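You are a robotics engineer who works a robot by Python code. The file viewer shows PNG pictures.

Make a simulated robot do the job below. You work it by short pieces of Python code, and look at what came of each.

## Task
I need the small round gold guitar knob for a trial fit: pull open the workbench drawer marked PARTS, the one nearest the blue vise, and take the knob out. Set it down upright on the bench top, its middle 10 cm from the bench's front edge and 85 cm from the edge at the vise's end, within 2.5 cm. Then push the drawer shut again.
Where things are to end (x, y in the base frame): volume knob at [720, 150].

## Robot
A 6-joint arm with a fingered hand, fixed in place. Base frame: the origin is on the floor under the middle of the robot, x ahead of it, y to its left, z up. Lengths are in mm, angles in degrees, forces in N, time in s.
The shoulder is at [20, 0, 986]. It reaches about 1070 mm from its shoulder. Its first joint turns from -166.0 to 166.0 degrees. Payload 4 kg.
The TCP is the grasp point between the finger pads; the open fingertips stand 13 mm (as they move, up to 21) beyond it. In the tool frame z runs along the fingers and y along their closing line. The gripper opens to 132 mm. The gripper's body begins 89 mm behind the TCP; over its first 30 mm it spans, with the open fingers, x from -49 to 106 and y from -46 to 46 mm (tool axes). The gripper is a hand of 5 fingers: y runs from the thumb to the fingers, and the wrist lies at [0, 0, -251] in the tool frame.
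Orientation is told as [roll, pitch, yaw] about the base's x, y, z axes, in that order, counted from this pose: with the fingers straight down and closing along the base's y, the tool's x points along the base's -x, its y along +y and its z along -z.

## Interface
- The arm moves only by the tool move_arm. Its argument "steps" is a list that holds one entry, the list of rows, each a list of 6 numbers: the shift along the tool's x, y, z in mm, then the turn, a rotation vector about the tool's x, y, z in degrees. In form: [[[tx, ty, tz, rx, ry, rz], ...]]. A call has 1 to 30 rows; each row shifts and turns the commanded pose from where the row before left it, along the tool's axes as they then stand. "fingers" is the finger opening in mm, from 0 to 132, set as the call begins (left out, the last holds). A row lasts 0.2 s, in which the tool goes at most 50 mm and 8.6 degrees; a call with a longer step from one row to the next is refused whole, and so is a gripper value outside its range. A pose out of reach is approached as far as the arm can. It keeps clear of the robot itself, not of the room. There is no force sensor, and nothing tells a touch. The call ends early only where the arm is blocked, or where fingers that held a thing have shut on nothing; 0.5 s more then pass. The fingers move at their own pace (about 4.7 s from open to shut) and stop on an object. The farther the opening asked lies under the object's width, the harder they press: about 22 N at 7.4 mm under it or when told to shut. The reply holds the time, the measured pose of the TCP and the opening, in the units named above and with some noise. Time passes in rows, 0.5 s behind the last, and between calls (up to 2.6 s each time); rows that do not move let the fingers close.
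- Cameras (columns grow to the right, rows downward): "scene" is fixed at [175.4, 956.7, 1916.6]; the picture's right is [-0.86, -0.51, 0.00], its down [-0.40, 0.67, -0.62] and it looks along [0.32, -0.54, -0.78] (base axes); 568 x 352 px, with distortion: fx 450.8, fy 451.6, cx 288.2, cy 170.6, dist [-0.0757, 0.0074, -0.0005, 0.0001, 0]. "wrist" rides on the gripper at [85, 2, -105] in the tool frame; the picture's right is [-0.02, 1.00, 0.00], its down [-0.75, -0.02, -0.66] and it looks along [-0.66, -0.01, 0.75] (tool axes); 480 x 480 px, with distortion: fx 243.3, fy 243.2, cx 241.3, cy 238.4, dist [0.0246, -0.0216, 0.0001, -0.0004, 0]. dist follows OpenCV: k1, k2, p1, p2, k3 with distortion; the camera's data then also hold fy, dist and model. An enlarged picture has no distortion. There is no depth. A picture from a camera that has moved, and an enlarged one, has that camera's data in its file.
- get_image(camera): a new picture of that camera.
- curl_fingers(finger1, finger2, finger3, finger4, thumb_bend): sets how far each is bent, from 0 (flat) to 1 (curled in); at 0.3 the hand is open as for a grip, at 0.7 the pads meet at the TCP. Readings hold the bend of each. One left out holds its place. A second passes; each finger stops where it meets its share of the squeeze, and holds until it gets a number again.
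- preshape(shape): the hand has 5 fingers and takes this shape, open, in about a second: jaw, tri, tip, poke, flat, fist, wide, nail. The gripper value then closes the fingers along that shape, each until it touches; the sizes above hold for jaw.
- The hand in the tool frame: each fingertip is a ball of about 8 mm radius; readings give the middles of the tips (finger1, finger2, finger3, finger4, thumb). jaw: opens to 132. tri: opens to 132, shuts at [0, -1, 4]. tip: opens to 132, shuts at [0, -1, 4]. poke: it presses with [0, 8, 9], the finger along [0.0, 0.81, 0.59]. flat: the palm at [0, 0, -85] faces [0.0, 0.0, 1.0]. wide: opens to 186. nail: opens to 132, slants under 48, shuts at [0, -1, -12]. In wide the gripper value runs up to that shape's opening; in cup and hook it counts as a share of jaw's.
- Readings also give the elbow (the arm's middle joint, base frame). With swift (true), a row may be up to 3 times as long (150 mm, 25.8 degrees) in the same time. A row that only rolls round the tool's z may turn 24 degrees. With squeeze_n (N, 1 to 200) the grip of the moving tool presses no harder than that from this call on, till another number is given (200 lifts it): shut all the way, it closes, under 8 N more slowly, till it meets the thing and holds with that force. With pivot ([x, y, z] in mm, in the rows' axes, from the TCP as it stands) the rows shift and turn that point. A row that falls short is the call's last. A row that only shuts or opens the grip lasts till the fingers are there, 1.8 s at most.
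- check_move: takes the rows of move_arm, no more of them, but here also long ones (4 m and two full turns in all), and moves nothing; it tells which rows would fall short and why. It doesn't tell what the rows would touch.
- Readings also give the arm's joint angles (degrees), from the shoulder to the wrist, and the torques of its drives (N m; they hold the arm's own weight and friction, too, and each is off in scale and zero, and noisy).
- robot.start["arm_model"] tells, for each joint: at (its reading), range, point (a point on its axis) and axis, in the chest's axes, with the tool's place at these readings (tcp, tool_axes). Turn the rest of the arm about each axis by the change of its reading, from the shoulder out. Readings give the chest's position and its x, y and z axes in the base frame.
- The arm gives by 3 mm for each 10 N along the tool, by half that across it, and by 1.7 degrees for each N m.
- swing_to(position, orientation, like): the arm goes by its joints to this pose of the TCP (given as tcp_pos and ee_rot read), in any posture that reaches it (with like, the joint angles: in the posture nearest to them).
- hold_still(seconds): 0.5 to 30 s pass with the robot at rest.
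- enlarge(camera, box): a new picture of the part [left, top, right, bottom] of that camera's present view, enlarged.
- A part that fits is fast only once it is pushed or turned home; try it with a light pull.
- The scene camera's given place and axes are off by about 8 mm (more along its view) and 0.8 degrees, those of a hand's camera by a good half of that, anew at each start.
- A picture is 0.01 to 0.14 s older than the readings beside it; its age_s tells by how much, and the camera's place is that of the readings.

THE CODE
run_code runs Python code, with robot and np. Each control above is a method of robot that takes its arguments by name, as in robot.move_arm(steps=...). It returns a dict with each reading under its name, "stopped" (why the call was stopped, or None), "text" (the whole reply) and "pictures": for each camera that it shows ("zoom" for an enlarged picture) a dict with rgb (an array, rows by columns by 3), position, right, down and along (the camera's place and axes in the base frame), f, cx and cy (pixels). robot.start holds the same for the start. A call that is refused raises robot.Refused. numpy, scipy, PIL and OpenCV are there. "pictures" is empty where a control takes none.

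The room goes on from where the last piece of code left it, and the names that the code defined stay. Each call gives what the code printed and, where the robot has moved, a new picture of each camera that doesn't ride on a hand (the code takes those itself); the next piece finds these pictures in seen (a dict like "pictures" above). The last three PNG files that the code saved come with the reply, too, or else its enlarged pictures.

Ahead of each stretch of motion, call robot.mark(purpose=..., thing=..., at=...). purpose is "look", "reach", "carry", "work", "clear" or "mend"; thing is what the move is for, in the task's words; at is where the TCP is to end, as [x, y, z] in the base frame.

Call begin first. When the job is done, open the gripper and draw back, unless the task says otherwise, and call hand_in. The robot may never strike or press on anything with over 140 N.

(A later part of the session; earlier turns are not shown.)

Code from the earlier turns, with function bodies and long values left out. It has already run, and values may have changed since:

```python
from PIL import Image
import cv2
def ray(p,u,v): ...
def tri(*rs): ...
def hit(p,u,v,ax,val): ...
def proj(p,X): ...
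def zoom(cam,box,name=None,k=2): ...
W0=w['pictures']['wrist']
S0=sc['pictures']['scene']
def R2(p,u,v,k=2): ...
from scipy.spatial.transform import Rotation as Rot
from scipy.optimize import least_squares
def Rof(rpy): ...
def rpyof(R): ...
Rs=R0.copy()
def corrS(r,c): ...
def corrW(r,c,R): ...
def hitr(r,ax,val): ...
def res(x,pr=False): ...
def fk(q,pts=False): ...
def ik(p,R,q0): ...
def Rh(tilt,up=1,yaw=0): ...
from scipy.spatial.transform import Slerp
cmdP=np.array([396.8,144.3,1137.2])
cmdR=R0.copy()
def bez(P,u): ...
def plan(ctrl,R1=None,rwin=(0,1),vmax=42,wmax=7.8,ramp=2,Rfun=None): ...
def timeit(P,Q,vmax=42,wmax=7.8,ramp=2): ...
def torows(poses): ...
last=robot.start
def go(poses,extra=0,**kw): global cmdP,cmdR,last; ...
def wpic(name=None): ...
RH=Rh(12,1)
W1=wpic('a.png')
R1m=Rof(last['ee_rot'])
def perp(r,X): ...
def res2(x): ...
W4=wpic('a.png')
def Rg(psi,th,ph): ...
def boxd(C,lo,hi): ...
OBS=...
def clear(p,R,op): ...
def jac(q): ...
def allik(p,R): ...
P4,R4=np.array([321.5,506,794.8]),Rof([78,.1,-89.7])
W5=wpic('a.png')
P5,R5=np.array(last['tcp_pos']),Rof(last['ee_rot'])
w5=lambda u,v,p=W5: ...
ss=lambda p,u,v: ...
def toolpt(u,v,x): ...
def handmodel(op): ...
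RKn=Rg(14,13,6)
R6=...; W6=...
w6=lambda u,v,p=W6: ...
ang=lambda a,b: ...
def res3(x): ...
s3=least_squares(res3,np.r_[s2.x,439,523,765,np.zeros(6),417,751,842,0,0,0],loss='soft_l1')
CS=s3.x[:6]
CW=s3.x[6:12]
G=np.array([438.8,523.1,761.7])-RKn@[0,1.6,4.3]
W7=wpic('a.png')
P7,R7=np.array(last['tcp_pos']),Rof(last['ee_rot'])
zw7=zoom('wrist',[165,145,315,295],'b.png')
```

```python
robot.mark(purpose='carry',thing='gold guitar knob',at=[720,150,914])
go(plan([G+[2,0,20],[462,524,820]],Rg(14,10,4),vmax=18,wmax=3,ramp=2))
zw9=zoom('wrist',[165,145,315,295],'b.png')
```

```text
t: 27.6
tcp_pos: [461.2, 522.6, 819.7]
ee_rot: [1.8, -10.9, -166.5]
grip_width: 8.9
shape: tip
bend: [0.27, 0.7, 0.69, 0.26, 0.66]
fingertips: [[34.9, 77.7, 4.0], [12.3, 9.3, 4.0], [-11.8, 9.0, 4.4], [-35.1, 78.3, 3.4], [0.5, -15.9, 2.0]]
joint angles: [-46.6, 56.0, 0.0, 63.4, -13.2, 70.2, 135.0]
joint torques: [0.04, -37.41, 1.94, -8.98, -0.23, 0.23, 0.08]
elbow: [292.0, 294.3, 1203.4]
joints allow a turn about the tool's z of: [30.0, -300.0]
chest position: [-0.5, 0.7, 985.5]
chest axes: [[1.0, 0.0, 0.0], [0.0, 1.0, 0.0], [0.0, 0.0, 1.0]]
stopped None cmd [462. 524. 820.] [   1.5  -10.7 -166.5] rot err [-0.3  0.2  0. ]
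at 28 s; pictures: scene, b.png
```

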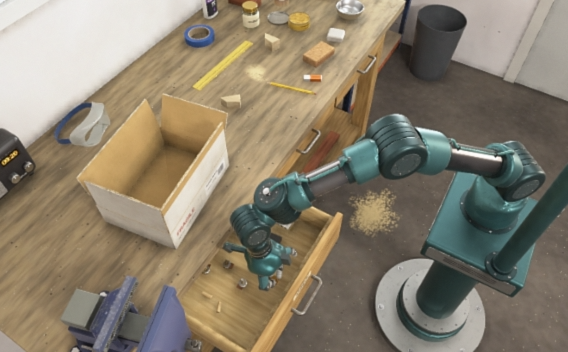

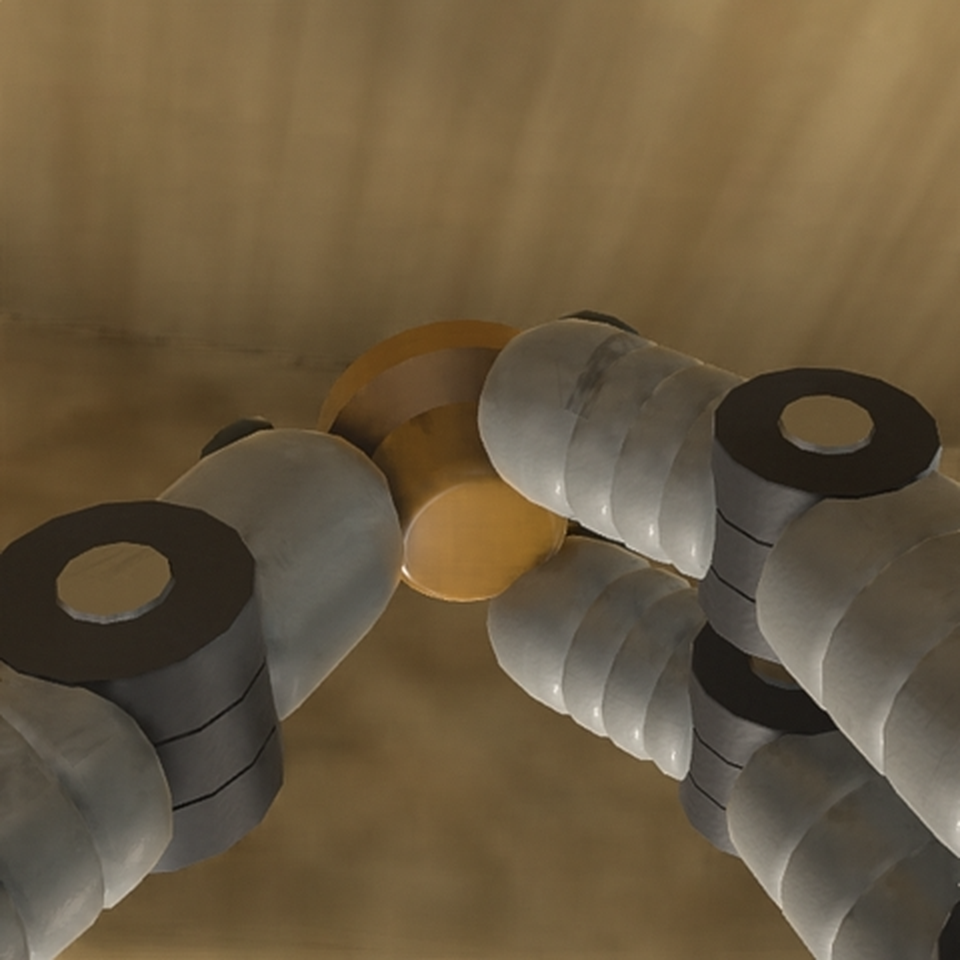

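```python
def toolray(p,u,v):
    # rays in the tool frame, from the fixed mount
    x=((u+.5)/2-.5-p['cx'])/p['f'];y=((v+.5)/2-.5-p['cy'])/p['f']
    d=MC@np.array([x,y,1]);return np.array([85,2,-105])+CW[:3],Rot.from_rotvec(CW[3:],degrees=True).apply(d/np.linalg.norm(d))
MC=Rot.from_matrix([R.T@np.c_[W['right'],W['down'],W['along']] for W,R in[(W0,Rs),(W1,R1m),(W5,R5),(W6,R6),(W7,R7)]]).mean().as_matrix()
def circres(p,obs,c,a,dims):
    r=[]
    for k,uvs in obs.items():
        rad,h=dims[k]
        for uv in uvs:
            o,d=toolray(p,*uv);C=c+a*h;X=o+d*((C-o)@a)/(d@a);r.append(np.linalg.norm(X-C)-rad)
    return r
o7={'b':[(490,329),(400,353),(580,352)],'s':[(490,364),(400,391),(580,390),(350,452),(629,450),(385,515),(600,506)],'n':[(490,419),(420,441),(562,438)],'t':[(493,604),(425,583),(562,581),(402,548),(588,545),(493,497)]}
a7=R7.T@[0,0,1];c7=R7.T@(np.array([438.2,522.1,748.6])-[440.3,524.5,766])
def mk(x): return {'b':(x[0],0),'s':(x[0],x[1]),'n':(x[2],x[3]),'t':(x[4],x[5])}
f=least_squares(lambda x:np.r_[np.array(circres(zw7,o7,x[6:],a7,mk(x)))/.2,(x[6:]-c7)/1],np.r_[12.3,4,8.8,6.6,8,14.5,c7])
print(f.x,c7,a7.round(3).tolist(),np.abs(f.fun).max());DIM=mk(f.x)
def fitknob(p,obs):
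    ax=lambda x:np.array([x[3],x[4],-1])/np.linalg.norm([x[3],x[4],1])
    g=least_squares(lambda x:np.r_[np.array(circres(p,obs,x[:3],ax(x),DIM))/.2,(x[:3]+ax(x)*11)[0]/.7],np.r_[f.x[6:],0,0])
    print('base',g.x[:3],'axis',ax(g.x).round(3).tolist(),'res',np.abs(g.fun).max());return g.x[:3],ax(g.x)
o9={'b':[(462,320),(380,340),(515,327)],'s':[(465,347),(390,364),(340,405),(567,522)],'n':[(465,404),(410,421),(378,455)],'t':[(465,601),(420,585),(400,545),(510,592),(550,558),(470,472),(425,492)]}
kc,ka=fitknob(zw9,o9)
def overlay(p,c,a,name):
    im=cv2.resize(p['rgb'],None,fx=2,fy=2,interpolation=cv2.INTER_CUBIC).copy()
    M=Rot.from_rotvec(CW[3:],degrees=True).as_matrix()@MC;e1=np.cross(a,[0,1,0]);e1/=np.linalg.norm(e1);e2=np.cross(a,e1)
    for rad,h in DIM.values():
        for t in np.linspace(0,6.283,50):
            X=M.T@(c+a*h+rad*(np.cos(t)*e1+np.sin(t)*e2)-np.array([85,2,-105])-CW[:3])
            cv2.circle(im,(int(2*(p['cx']+p['f']*X[0]/X[2])+1),int(2*(p['cy']+p['f']*X[1]/X[2])+1)),1,(0,255,0),-1)
    Image.fromarray(im[250:700,250:700]).resize((900,900)).save(name)
overlay(zw9,kc,ka,'a.png')
for t in last['fingertips']: print((np.array(t)-kc)@ka)
```

```text
[12.6  4.3  8.4  6.5  7.9 14.5  1.7  1.4 17.4] [ 1.8  1.  17.6] [-0.245, 0.049, -0.968] 2.4133061666322853
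base [ 1.1 -1.3 17.6] axis [-0.075, 0.143, -0.987] res 4.664460418842236
22.244851248299906
14.139198801552121
15.502553982530824
28.154189133480116
13.386241532728711
at 28 s; pictures: a.png
```

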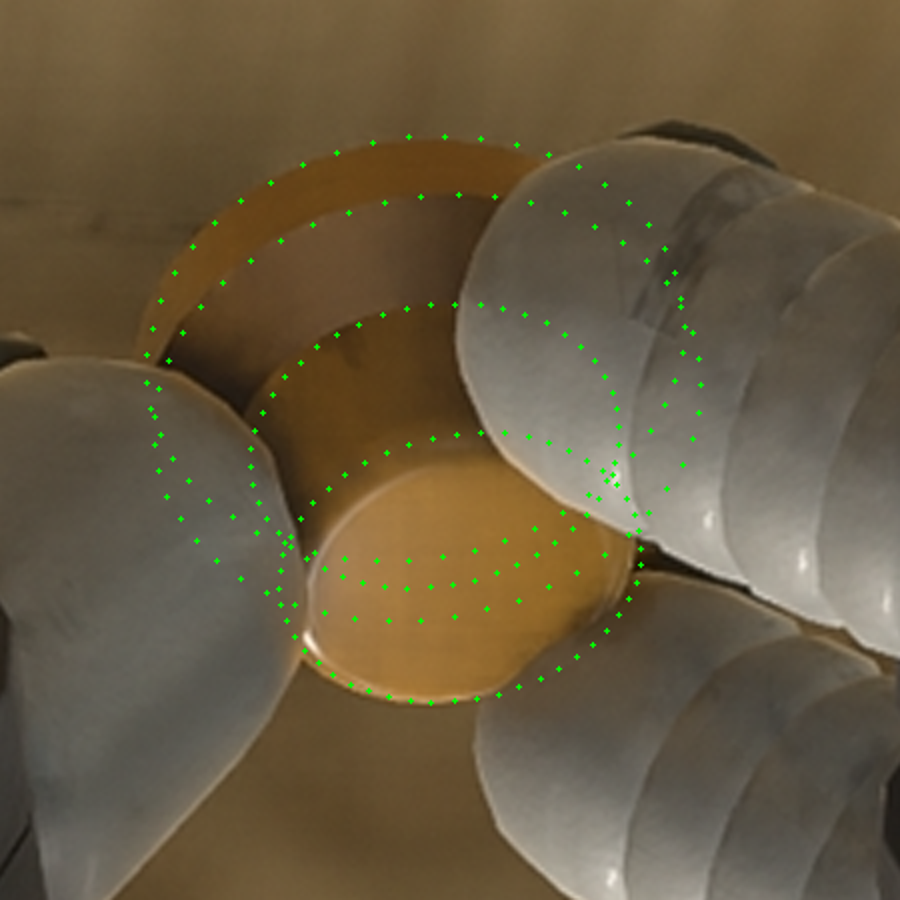

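```python
r=robot.enlarge(camera='wrist',box=[165,145,315,295]);print(r['text']);zw10=r['pictures']['zoom']
overlay(zw10,kc,ka,'a.png')
def Rlevel(ka,yaw):
    R=Rof([0,0,yaw]);v=R@ka;ax=np.cross(v,[0,0,1]);return Rot.from_rotvec(ax/np.linalg.norm(ax)*np.arccos(v[2])).as_matrix()@R
for yaw in(-180,-165,-150,-135,-120,-105,-90,-75):
    R=Rlevel(ka,yaw)
    for z in(915,960):
        p=np.array([720,150,z]);q,e=ik(p,R,[-15,45,0,70,0,60,-yaw-78])
        c=clear(p,R,10);print(yaw,z,q,round(e,1),round(float(np.linalg.svd(jac(q))[1][-1]),3),c['box'],c['top'])
```

```text
3.21 times; it has an f, cx and cy of its own
-180 915 [-19.1  57.3   0.   45.5  44.9  81.1  64.8] 1.8 0.0 56.8 3.7
-180 960 [-18.7  53.2   0.   47.1  43.6  82.1  65.6] 14.2 0.0 56.8 48.7
-165 915 [-18.8  54.3   0.   51.7  35.8  76.4  59.1] 0.0 0.07 49.4 3.7
-165 960 [-19.7  53.4   0.   46.7  48.3  80.2  47. ] 9.3 0.0 49.5 48.7
-150 915 [-18.5  51.6   0.   57.1  29.4  71.6  50.6] 0.0 0.137 42.3 3.7
-150 960 [-20.4  53.7   0.   46.   51.1  78.7  30.1] 2.1 0.0 42.5 48.7
-135 915 [-18.2  49.4   0.   61.6  24.6  67.2  40.3] 0.0 0.196 25.7 3.7
-135 960 [-19.1  49.    0.   55.4  33.9  73.2  31.4] 0.0 0.104 25.7 48.7
-120 915 [-17.6  47.5   0.   65.5  20.2  63.2  29.2] 0.0 0.248 13.2 3.7
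-120 960 [-18.2  46.2   0.   60.7  25.7  68.8  23.9] 0.0 0.175 13.2 48.7
-105 915 [-16.7  45.8   0.   68.8  16.   59.6  17.6] 0.0 0.294 6.8 3.7
-105 960 [-17.1  44.2   0.   64.6  19.4  65.2  14.1] 0.0 0.234 6.8 48.7
-90 915 [-15.7  44.5   0.   71.4  11.7  56.8   5.5] 0.0 0.331 12.3 3.7
-90 960 [-16.   42.7   0.   67.5  13.9  62.3   3.3] 0.0 0.283 12.3 48.7
-75 915 [-14.4  43.5   0.   73.2   7.3  54.7  -6.8] 0.0 0.358 33.7 3.7
-75 960 [-14.6  41.6   0.   69.5   8.6  60.3  -8.2] 0.0 0.323 33.7 48.7
at 28 s; pictures: a.png
```

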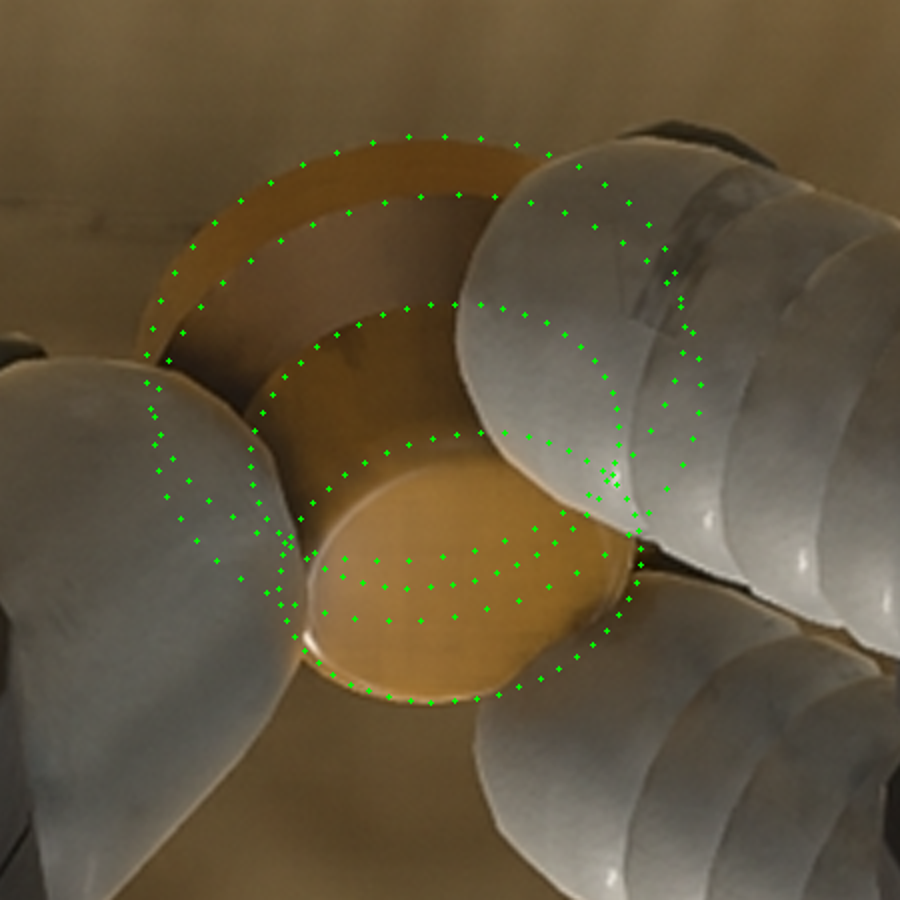

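```python
OBS['box']=([735,278,897],[970,400,1080]);OBS['box2']=([700,400,897],[970,660,1080]);OBS['side']=([405,280,735],[650,296,845])
RP=Rlevel(ka,-132)
ps=plan([[490,520,960],[560,330,965],[640,160,960],[720,150,936]],RP,vmax=36,wmax=4,ramp=3)
chk=robot.check_move(steps=[torows(ps)])['text'];print(len(ps),chk)
q=np.array(last['joint angles']);ok='every row' in chk
for p,R in ps:
    q,e=ik(p,R,q);c=clear(p,R,10);print(p,q,round(e,1),min(c.items(),key=lambda a:a[1]));ok&=min(c.values())>18 and e<.5
if ok:
    robot.mark(purpose='carry',thing='gold guitar knob',at=[720,150,915])
    go(ps)
    W11=wpic('a.png');P11,R11=np.array(last['tcp_pos']),Rof(last['ee_rot'])
    zw11=zoom('wrist',[165,145,315,295],'b.png')
    uv=proj(S0,[720,150,920])
    zs17=zoom('scene',[int(uv[0]-57),int(uv[1]-38),int(uv[0]+57),int(uv[1]+32)],'c.png')
```

```text
18 every row is in reach
fingertips at the last pose, as now bent (base frame): [[802.0, 124.0, 941.0], [736.0, 153.0, 933.0], [720.0, 135.0, 934.0], [755.0, 73.0, 947.0], [709.0, 160.0, 932.0]]
[463.8 523.5 828.5] [-46.6  55.3   0.   63.4 -13.   70.5 134.3] 0.0 ('wall', 28.3)
[468.  520.7 845.2] [-46.4  54.4   0.   62.5 -12.6  72.3 132.8] 0.0 ('wall', 32.8)
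[475.7 511.9 868.6] [-45.9  52.8   0.   61.9 -11.3  74.6 129.4] 0.0 ('wall', 45.3)
[488.  492.5 894.7] [-44.8  50.4   0.   62.5  -7.8  76.3 122.7] 0.0 ('top', 54.9)
[501.7 467.  914.2] [-43.5  48.    0.   64.2  -3.   77.  114.5] 0.0 ('top', 45.9)
[516.  438.5 928.3] [-41.9  45.9   0.   66.2   1.9  76.8 106. ] 0.0 ('top', 44.4)
[530.6 408.4 938.4] [-40.   44.1   0.   68.2   6.3  76.2  97.8] 0.0 ('top', 48.2)
[545.5 377.7 945.5] [-38.   42.6   0.   69.9  10.   75.3  90.3] 0.0 ('box2', 45.3)
[560.9 346.7 950.4] [-35.7  41.5   0.   71.4  13.1  74.3  83.2] 0.0 ('box2', 32.7)
[576.8 315.7 953.4] [-33.3  40.7   0.   72.5  15.6  73.1  76.5] 0.0 ('box2', 26.8)
[593.4 285.1 955. ] [-30.8  40.3   0.   73.1  17.7  72.   70.2] 0.0 ('box2', 38.0)
[611.1 254.9 955.1] [-28.3  40.2   0.   73.1  19.4  70.9  64.1] 0.0 ('box', 26.6)
[630.1 225.7 954. ] [-25.7  40.7   0.   72.5  20.8  69.8  58. ] 0.0 ('box', 11.1)
[651.1 197.9 951.5] [-23.1  41.7   0.   71.1  22.1  69.   52. ] 0.0 ('box', -3.6)
[675.2 173.  947.3] [-20.8  43.4   0.   68.4  23.5  68.4  45.7] 0.0 ('box', 8.5)
[696.1 158.1 942.5] [-19.3  45.5   0.   65.1  24.8  68.4  40.7] 0.0 ('box', 20.6)
[711.8 151.7 938.4] [-18.6  47.3   0.   62.   26.   68.7  37.1] 0.0 ('box', 25.1)
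[720. 150. 936.] [-18.4  48.5   0.   60.2  26.7  69.   35.2] 0.0 ('top', 24.7)
at 28 s; pictures: scene
```

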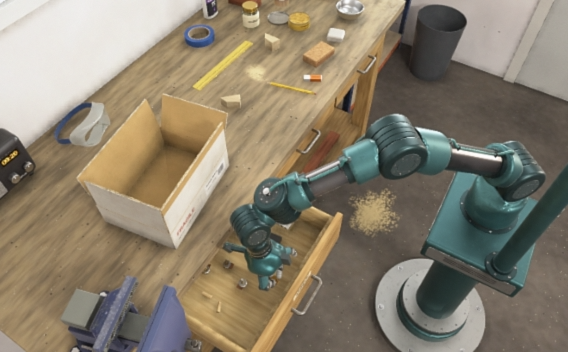

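```python
RP=Rlevel(ka,-140)
Rst=cmdR.copy()
def sm(u,a,b): s=np.clip((u-a)/(b-a),0,1);return s*s*(3-2*s)
def Rf(u):
    Rb=Rlevel(ka,-166.5+26.5*sm(u,.5,1.0))
    A=Slerp([0,1],Rot.from_matrix([Rst,Rb]))(sm(u,0,.5)).as_matrix()
    return Slerp([0,1],Rot.from_matrix([A,Rof([0,0,rpyof(A)[2]])]))(.5*np.sin(np.pi*u)).as_matrix()
ps=plan([[490,520,960],[545,320,965],[610,135,960],[720,150,936]],Rfun=Rf,vmax=36,wmax=5,ramp=3)
chk=robot.check_move(steps=[torows(ps)])['text'];print(len(ps),chk)
q=np.array(last['joint angles']);ok='every row' in chk
for p,R in ps:
    q,e=ik(p,R,q);c=clear(p,R,10);print(p,q,round(e,1),min(c.items(),key=lambda a:a[1]));ok&=min(c.values())>18 and e<.5
if ok:
    robot.mark(purpose='carry',thing='gold guitar knob',at=[720,150,915])
    go(ps)
    W11=wpic('a.png');P11,R11=np.array(last['tcp_pos']),Rof(last['ee_rot'])
    zw11=zoom('wrist',[165,145,315,295],'b.png')
    uv=proj(S0,[720,150,920])
    zs17=zoom('scene',[int(uv[0]-57),int(uv[1]-38),int(uv[0]+57),int(uv[1]+32)],'c.png')
```

```text
19 every row is in reach
fingertips at the last pose, as now bent (base frame): [[797.0, 113.0, 941.0], [736.0, 151.0, 933.0], [717.0, 135.0, 934.0], [744.0, 69.0, 947.0], [710.0, 162.0, 932.0]]
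[463.7 523.5 828.3] [-46.5  55.2   0.   63.8 -13.   70.1 134.8] 0.0 ('wall', 28.1)
[467.7 520.7 844.7] [-46.4  53.9   0.   63.6 -12.3  71.1 134.1] 0.0 ('wall', 32.0)
[474.5 511.9 867.7] [-46.1  51.7   0.   64.3  -9.7  71.9 131.5] 0.0 ('wall', 42.9)
[485.1 492.2 893.4] [-45.5  48.5   0.   66.6  -4.8  71.9 126.4] 0.0 ('wall', 65.2)
[496.4 466.5 912.7] [-44.4  45.4   0.   69.5  -0.2  71.1 121. ] 0.0 ('top', 62.9)
[508.1 437.7 926.8] [-42.7  42.7   0.   72.6   3.2  69.9 116.4] 0.0 ('top', 62.1)
[520.  407.4 937. ] [-40.6  40.4   0.   75.4   5.4  68.7 112.3] 0.0 ('top', 62.6)
[532.3 376.3 944.3] [-38.2  38.5   0.   77.7   6.7  67.6 108.7] 0.0 ('box2', 56.8)
[545.1 345.1 949.4] [-35.5  37.1   0.   79.5   7.5  66.7 105.3] 0.0 ('box2', 50.3)
[558.6 313.9 952.7] [-32.6  36.3   0.   80.6   8.   66.3 101.9] 0.0 ('box2', 57.5)
[573.  283.  954.6] [-29.7  35.8   0.   81.2   8.7  66.   96.8] 0.0 ('box', 52.5)
[588.8 252.7 955.2] [-26.9  35.8   0.   81.1   9.9  65.8  90. ] 0.0 ('box', 38.3)
[606.5 223.5 954.6] [-24.3  36.4   0.   80.2  11.6  65.7  81.7] 0.0 ('box', 25.1)
[625.6 197.5 952.8] [-22.   37.5   0.   78.5  13.7  65.8  72.9] 0.0 ('box', 21.2)
[646.  176.2 950.1] [-20.3  39.2   0.   75.8  16.   66.1  64.1] 0.0 ('box', 25.1)
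[671.3 158.6 945.8] [-18.9  41.9   0.   71.4  19.4  66.9  54.9] 0.0 ('box', 33.1)
[695.  150.5 941.3] [-18.4  45.2   0.   65.8  23.3  68.4  47.6] 0.0 ('top', 30.1)
[711.7 149.3 937.8] [-18.5  48.    0.   60.7  27.3  70.1  42.8] 0.0 ('top', 26.5)
[720. 150. 936.] [-18.7  49.8   0.   57.5  30.1  71.3  40. ] 0.0 ('top', 24.7)
t: 31.9
tcp_pos: [720.8, 149.7, 936.4]
ee_rot: [8.3, -4.8, -140.4]
grip_width: 7.8
shape: tip
bend: [0.27, 0.7, 0.69, 0.26, 0.66]
fingertips: [[34.9, 77.7, 4.0], [11.4, 9.4, 5.3], [-11.8, 9.0, 4.4], [-35.1, 78.3, 3.4], [0.3, -15.3, 4.1]]
joint angles: [-19.0, 50.4, 0.0, 56.3, 32.3, 72.2, 38.2]
joint torques: [-0.52, -36.45, 1.9, -9.41, 0.29, -0.23, 0.05]
elbow: [375.8, 123.1, 1244.8]
joints allow a turn about the tool's z of: [130.0, -210.0]
chest position: [-0.5, 0.7, 985.5]
chest axes: [[1.0, 0.0, 0.0], [0.0, 1.0, 0.0], [0.0, 0.0, 1.0]]
stopped None cmd [720. 150. 936.] [   8.3   -4.3 -140.3] rot err [-0.4  0.4 -0.1]
at 32 s; pictures: scene, a.png, b.png, c.png
```

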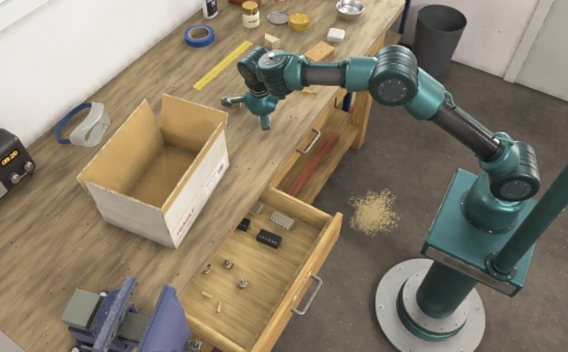

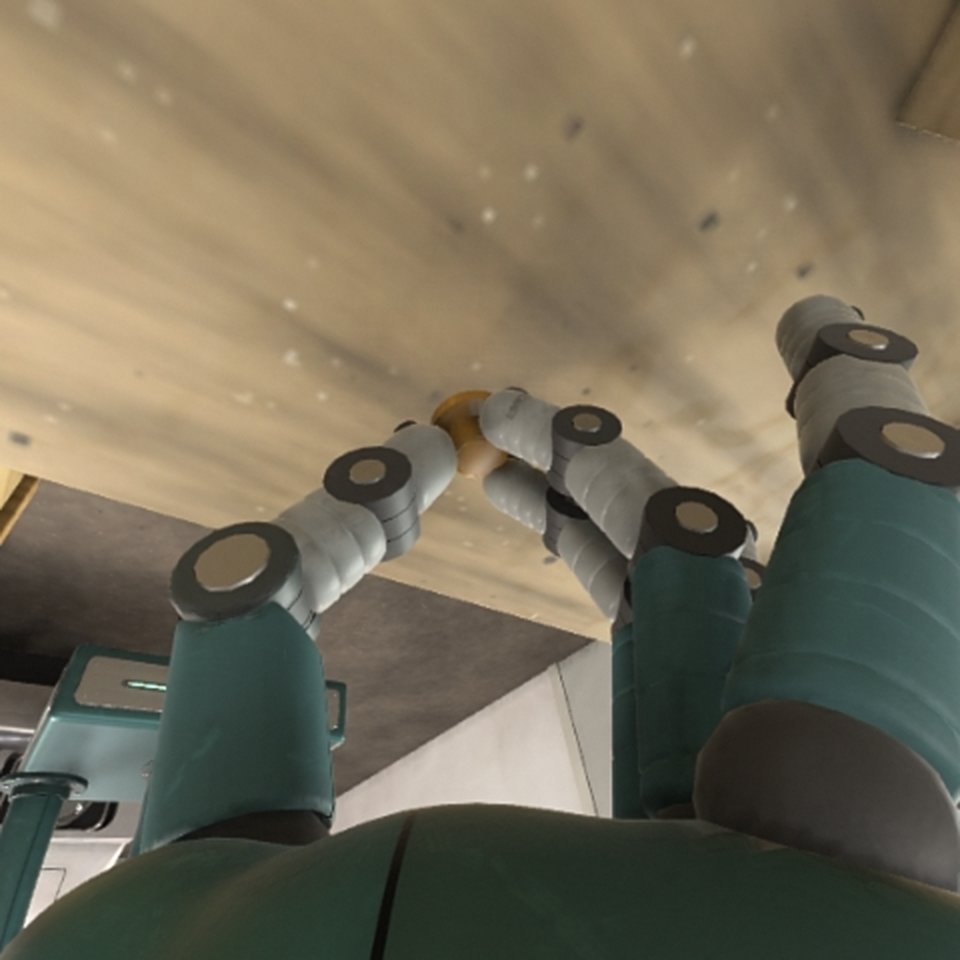

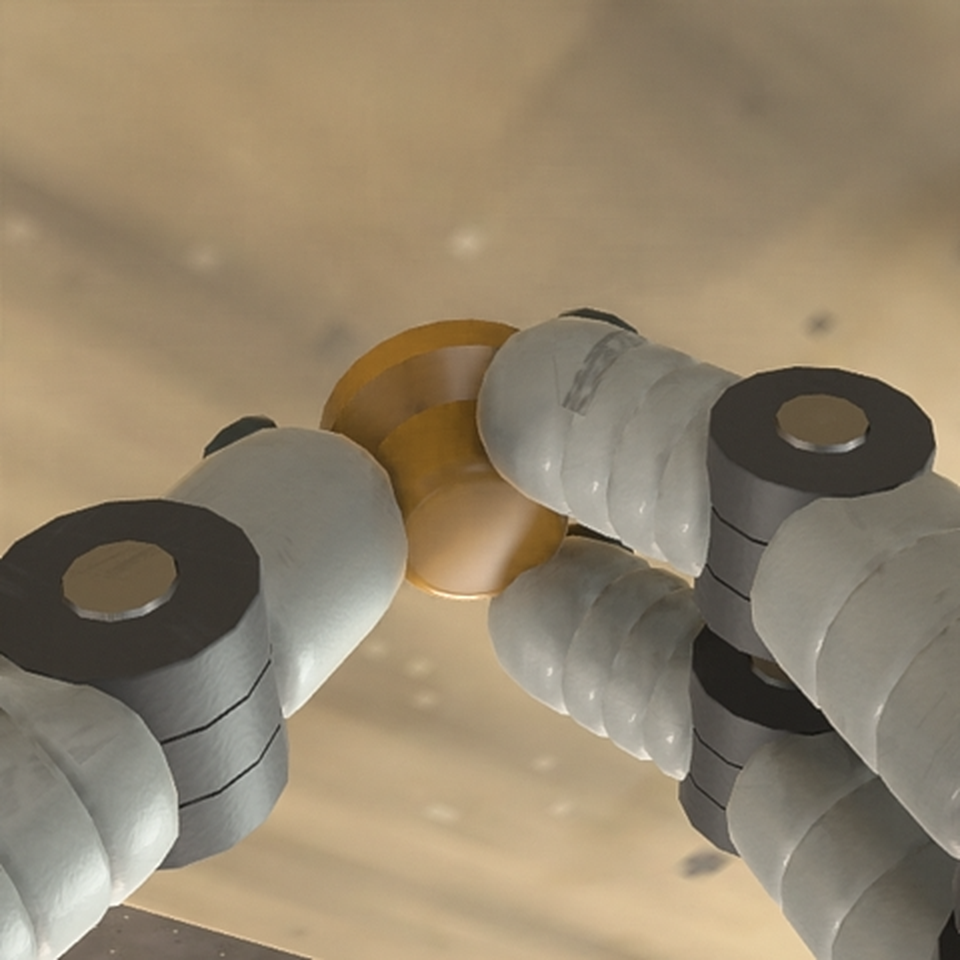

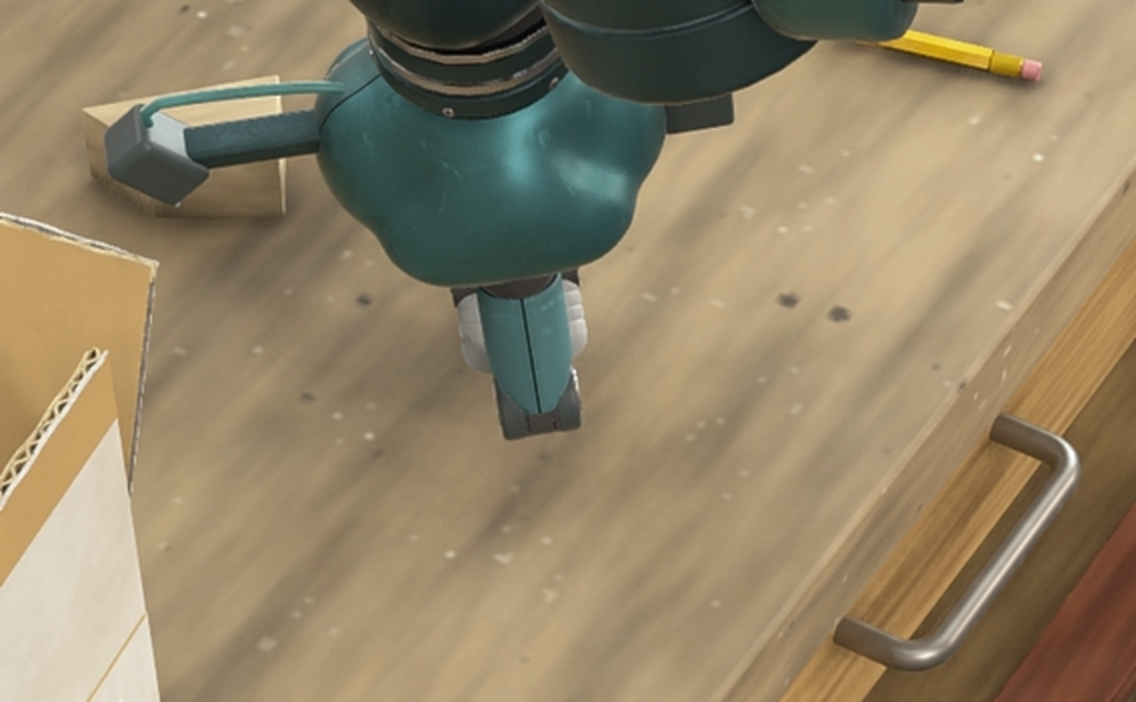

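```python
w11=lambda u,v,p=W11:corrW(R2(p,u,v),CW,R11)
for a,b in[((709,221),(364,300)),((573,127),(308,397)),((489,215),(369,436)),((290,304),(450,554)),((291,357),(503,557)),((897,122),(284,214)),((687,47),(258,350))]:
    print(tri(w11(*a),ss(zs17,*b)))
for uv in[(40,478),(200,525),(400,582),(600,639)]: print('edge',hitr(w11(*uv),0,620))
print(P11+R11@kc)
```

```text
(array([799.7, 128.6, 903.9]), [0.1913623715358655, 0.19136237153580452])
(array([791.3, 172.8, 903. ]), [0.07867601064065192, 0.07867601064089925])
(array([765.9, 176.3, 902.3]), [0.1444049467000187, 0.14440494670015272])
(array([717.1, 205. , 902.2]), [0.005071095409554964, 0.005071095409534619])
(array([702.4, 198.1, 902.5]), [0.20954799828199133, 0.20954799828215973])
(array([839.5, 115. , 910.6]), [0.47007110356323134, 0.4700711035633166])
(array([816.3, 163.9, 903.3]), [0.2691984507439699, 0.2691984507437495])
edge [620.  243.2 903.8]
edge [620.  195.7 904.2]
edge [620.  109.7 904.1]
edge [620.  -36.  903.4]
[721.3 148.5 918.7]
at 32 s; pictures: none, as the robot has not moved
```

```python
T=np.array([719.3,151,918.2])
robot.mark(purpose='carry',thing='gold guitar knob',at=[719,151,918])
go(plan([T],vmax=7,ramp=1))
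W12=wpic('a.png');P12,R12=np.array(last['tcp_pos']),Rof(last['ee_rot'])
zw12=zoom('wrist',[165,145,315,295],'b.png')
```

```text
t: 33.1
tcp_pos: [718.0, 151.0, 918.7]
ee_rot: [8.4, -4.8, -140.4]
grip_width: 7.8
shape: tip
bend: [0.27, 0.7, 0.69, 0.26, 0.66]
fingertips: [[34.9, 77.7, 4.0], [11.4, 9.4, 5.3], [-11.8, 9.0, 4.4], [-35.1, 78.3, 3.4], [0.3, -15.3, 4.1]]
joint angles: [-18.8, 50.4, 0.0, 59.0, 28.5, 69.7, 42.0]
joint torques: [-0.12, -36.21, 2.03, -9.02, 0.23, -0.24, 0.1]
elbow: [375.9, 118.3, 1243.7]
joints allow a turn about the tool's z of: [130.0, -210.0]
chest position: [-0.5, 0.7, 985.5]
chest axes: [[1.0, 0.0, 0.0], [0.0, 1.0, 0.0], [0.0, 0.0, 1.0]]
stopped None cmd [719.3 151.  918.2] [   8.3   -4.3 -140.3] rot err [-0.4  0.3 -0.1]
at 33 s; pictures: scene, a.png, b.png
```

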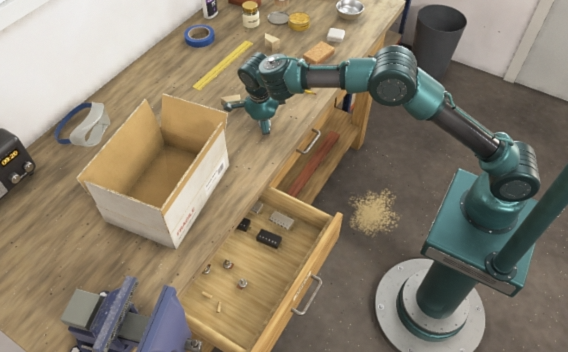

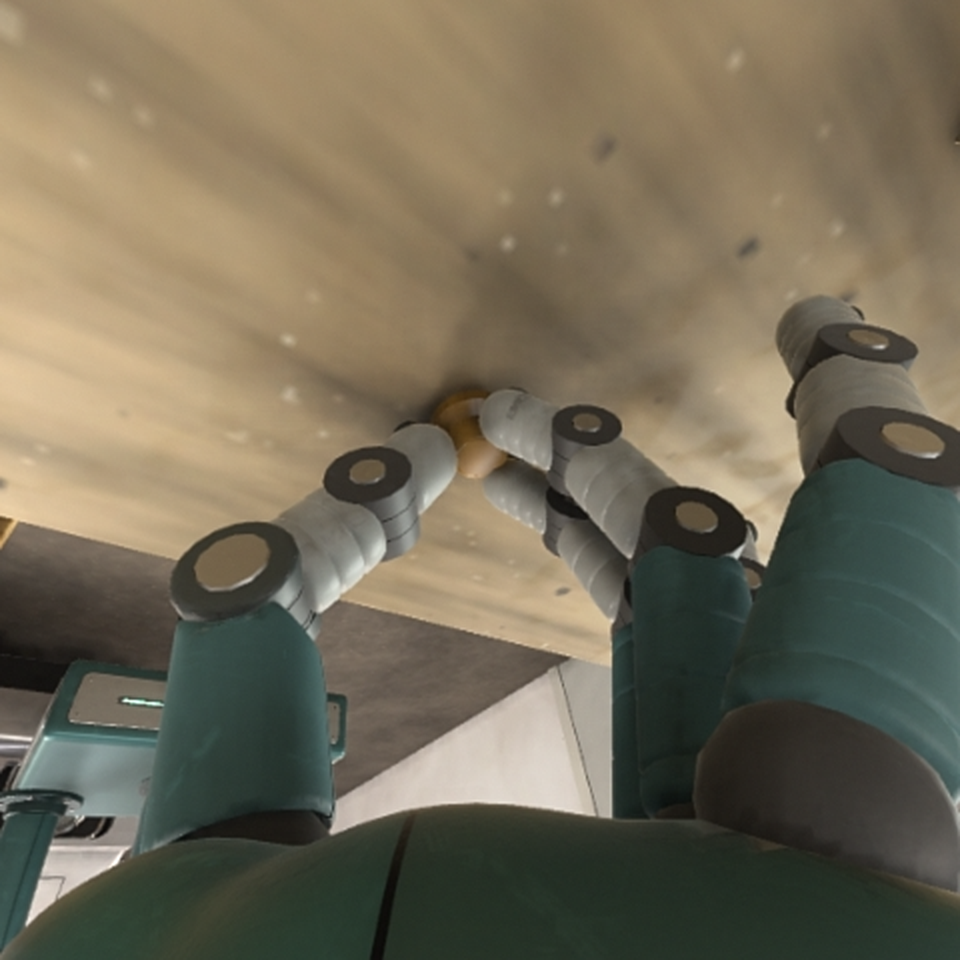

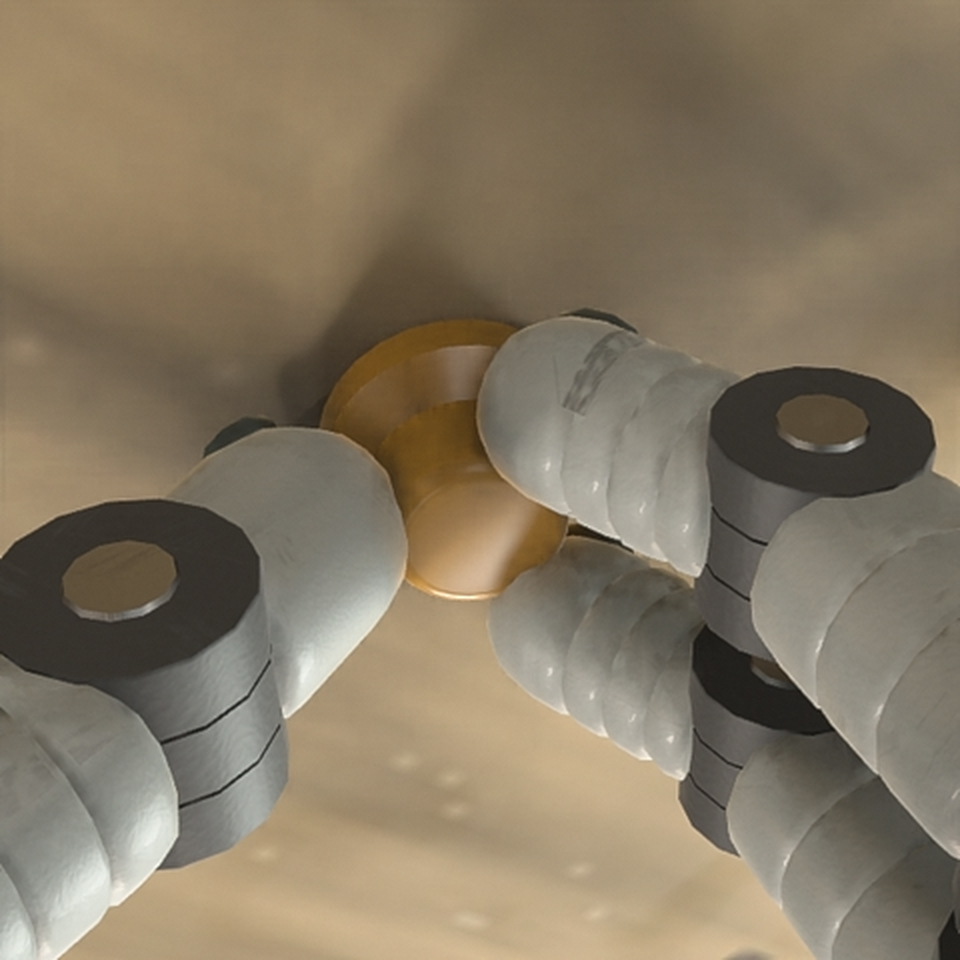

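```python
robot.mark(purpose='carry',thing='gold guitar knob',at=[719,151,916])
go([(T+[0,0,-2],cmdR)])
zw13=zoom('wrist',[165,145,315,295],'a.png')
robot.mark(purpose='clear',thing='gold guitar knob',at=[690,150,970])
r=robot.curl_fingers(finger1=.59,finger2=.59,finger3=.59,finger4=.59,thumb_bend=.59);print(r['text']);last=r
zw14=zoom('wrist',[165,145,315,295],'b.png')
W14=wpic('c.png')
```

```text
t: 33.4
tcp_pos: [718.0, 151.1, 918.4]
ee_rot: [8.5, -4.5, -140.5]
grip_width: 7.8
shape: tip
bend: [0.27, 0.7, 0.69, 0.26, 0.66]
fingertips: [[34.9, 77.7, 4.0], [11.4, 9.4, 5.3], [-11.8, 9.0, 4.4], [-35.1, 78.3, 3.4], [0.3, -15.3, 4.1]]
joint angles: [-18.8, 50.4, 0.0, 59.2, 28.2, 69.5, 42.3]
joint torques: [0.22, -33.29, 1.96, -8.13, 0.01, -0.22, 0.05]
elbow: [375.9, 118.3, 1243.7]
joints allow a turn about the tool's z of: [130.0, -210.0]
chest position: [-0.6, 0.7, 985.5]
chest axes: [[1.0, 0.0, 0.0001], [0.0, 1.0, 0.0], [-0.0001, 0.0, 1.0]]
stopped None cmd [719.3 151.  916.2] [   8.3   -4.3 -140.3] rot err [-0.3  0.  -0.2]
t: 34.7
tcp_pos: [718.3, 150.8, 918.4]
ee_rot: [8.4, -4.5, -140.6]
grip_width: 78.7
shape: fingers
bend: [0.37, 0.66, 0.66, 0.37, 0.6]
fingertips: [[35.7, 62.4, 9.0], [11.9, 15.4, 4.0], [-11.5, 15.9, 4.7], [-35.5, 62.4, 9.0], [0.4, -25.0, 3.5]]
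joint angles: [-18.7, 50.4, 0.0, 59.1, 28.0, 69.5, 42.4]
joint torques: [-0.2, -33.15, 2.05, -8.02, -0.11, 0.27, 0.05]
elbow: [374.7, 122.9, 1242.6]
chest position: [-0.5, 0.7, 985.5]
chest axes: [[1.0, 0.0, 0.0], [0.0, 1.0, 0.0], [0.0, 0.0, 1.0]]
at 35 s; pictures: scene, a.png, b.png, c.png
```

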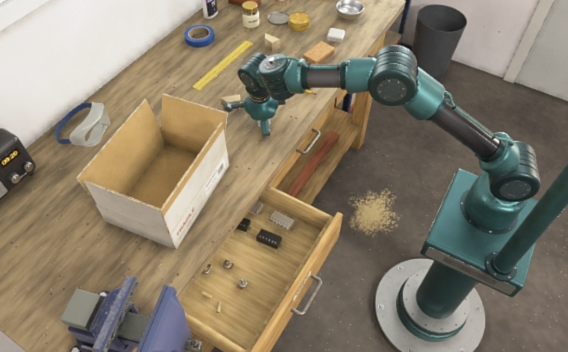

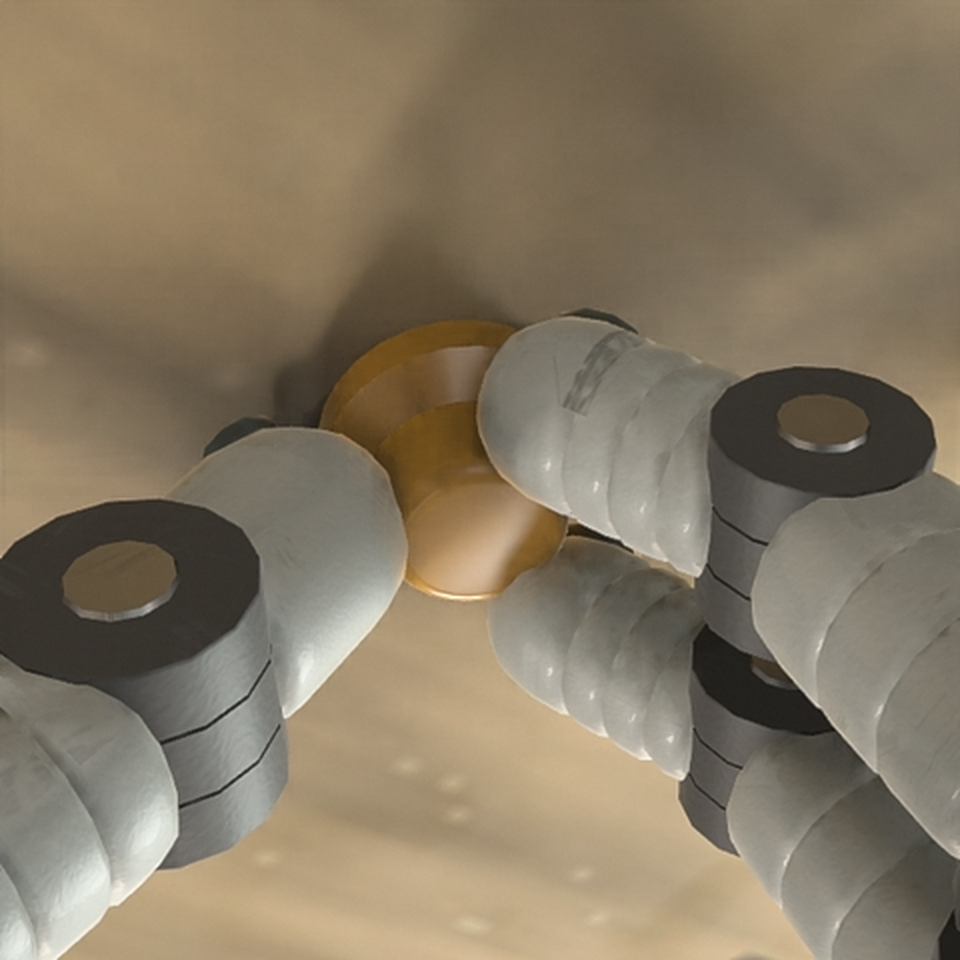

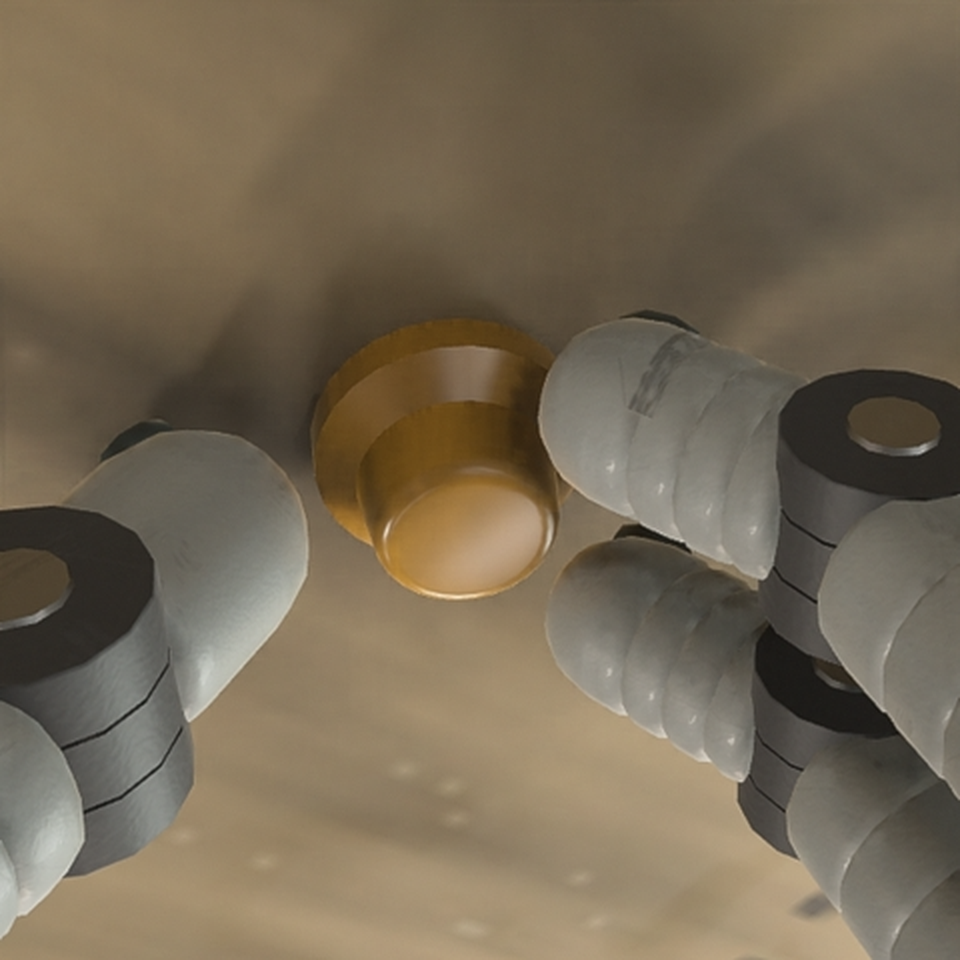

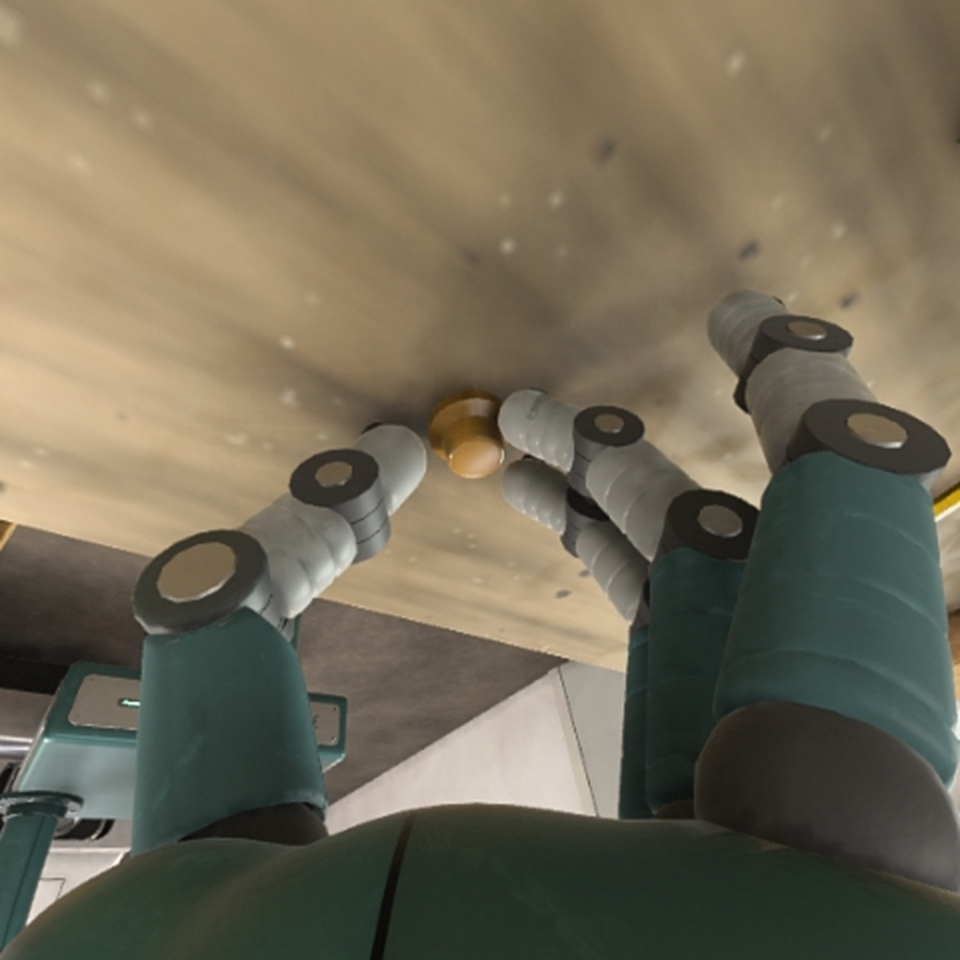

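```python
u=np.linspace(0,1,801)
A=bez([cmdP,cmdP+[0,0,26]],u[::10])
B=bez([cmdP+[0,0,26],cmdP+[0,0,85],[520,170,990],[330,400,1010],[270,507,900],[260,507,790],[335,507,786]],u)
P=np.r_[A,B[1:]]
L=np.r_[0,np.cumsum(np.linalg.norm(np.diff(P,axis=0),axis=1))]
s=np.clip((L-45)/(L[-1]-45-25),0,1);s=.5*s+.5*s*s*(3-2*s)
Q=Slerp([0,1],Rot.from_matrix([cmdR,RH]))(s)
ps=timeit(P,Q,vmax=44,wmax=7.5,ramp=3)
chk=robot.check_move(steps=[torows(ps)])['text'];print(len(ps),chk)
q=np.array(last['joint angles'])
for p,R in ps:
    q,e=ik(p,R,q);c=clear(p,R,37);print(p,q,round(e,1),min(c.items(),key=lambda a:a[1]),fk(q,True)[2][4])
```

```text
20 would fall short: row 16, 17 (row 16: the arm would meet the robot's body; short by 20.0 mm and 2.0 degrees; another posture of the arm reaches the last pose)
fingertips at the last pose, as now bent (base frame): [[357.0, 542.0, 845.0], [342.0, 519.0, 800.0], [343.0, 495.0, 801.0], [357.0, 472.0, 845.0], [333.0, 507.0, 761.0]]
[719.3 151.  926.8] [-18.6  49.8   0.   59.   28.1  70.1  42.1] 0.0 ('top', 13.6) [ 631.3  205.8 1198.7]
[718.4 151.1 948. ] [-19.1  49.5   0.   56.1  32.8  72.8  37.6] 0.0 ('box', 33.0) [ 630.5  211.5 1215.1]
[695.5 156.4 967.9] [-20.2  44.5   0.   63.1  30.6  70.1  40.5] 0.0 ('box', 26.2) [ 602.2  214.1 1237.4]
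[656.8 170.3 978.3] [-22.9  37.5   0.   75.4  27.3  62.6  45.7] 0.0 ('box', 16.5) [ 550.5  224.6 1253. ]
[618.6 188.2 982.9] [-27.   31.8   0.   85.8  27.1  55.1  48.9] 0.0 ('box', 51.1) [ 496.8  242.6 1259.7]
[581.5 209.  984.4] [-32.1  27.4   0.   94.7  28.7  47.8  51.6] 0.0 ('top', 83.8) [ 441.6  264.6 1260. ]
[545.7 231.8 983.7] [-38.3  24.    0.  102.4  31.6  40.7  54.3] 0.0 ('top', 96.1) [ 385.6  288.7 1254.6]
[511.2 256.4 981. ] [-45.4  22.    0.  109.   35.6  34.2  57.5] 0.0 ('side', 110.7) [ 329.3  313.8 1243.4]
[477.9 282.3 976.3] [-53.2  21.5   0.  114.3  40.3  28.3  61.3] 0.0 ('side', 103.5) [ 273.5  339.1 1226.3]
[445.8 309.4 969.6] [-61.3  22.5   0.  118.5  45.6  23.3  65.6] 0.0 ('panel', 87.4) [ 219.   363.8 1203.4]
[415.2 337.5 960.6] [-69.3  25.1   0.  121.4  51.2  19.4  70.2] 0.0 ('panel', 73.5) [ 166.6  387.3 1174.6]
[386.2 366.2 948.9] [-76.6  29.2   0.  122.9  56.6  16.6  74.5] 0.0 ('panel', 61.6) [ 117.5  409.2 1140.5]
[359.  395.2 934.1] [-83.   34.4   0.  123.   61.7  14.7  78.3] 0.0 ('panel', 56.9) [  72.8  429.4 1101.7]
[334.2 424.2 915.3] [-88.2  40.4   0.  121.6  66.3  13.3  81.2] 0.0 ('panel', 61.2) [  33.7  447.9 1058.6]
[312.9 452.2 891.6] [-92.3  46.9   0.  119.   70.4  12.3  83.1] 0.0 ('panel', 72.6) [   1.5  464.9 1011.7]
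[297.3 477.9 861.7] [-95.   53.8   0.  115.3  73.9  11.1  84.2] 0.0 ('handle', 63.9) [-21.9 480.4 960.8]
[293.2 498.  825. ] [-96.   61.    0.  111.   76.7   9.1  84.8] 0.0 ('handle', 51.9) [-31.4 492.8 906.4]
[306.1 505.9 797.7] [-94.7  65.7   0.  108.3  78.2   6.1  85.3] 0.0 ('handle', 37.6) [-21.2 498.2 868.6]
[324.5 507.  787.6] [-92.7  67.2   0.  107.1  78.3   3.8  85. ] 0.0 ('handle', 18.1) [ -3.5 501.5 856.8]
[335. 507. 786.] [-91.5  67.4   0.  106.7  78.2   2.7  84.6] 0.0 ('handle', 12.3) [  6.9 503.2 855.3]
at 35 s; pictures: scene
```

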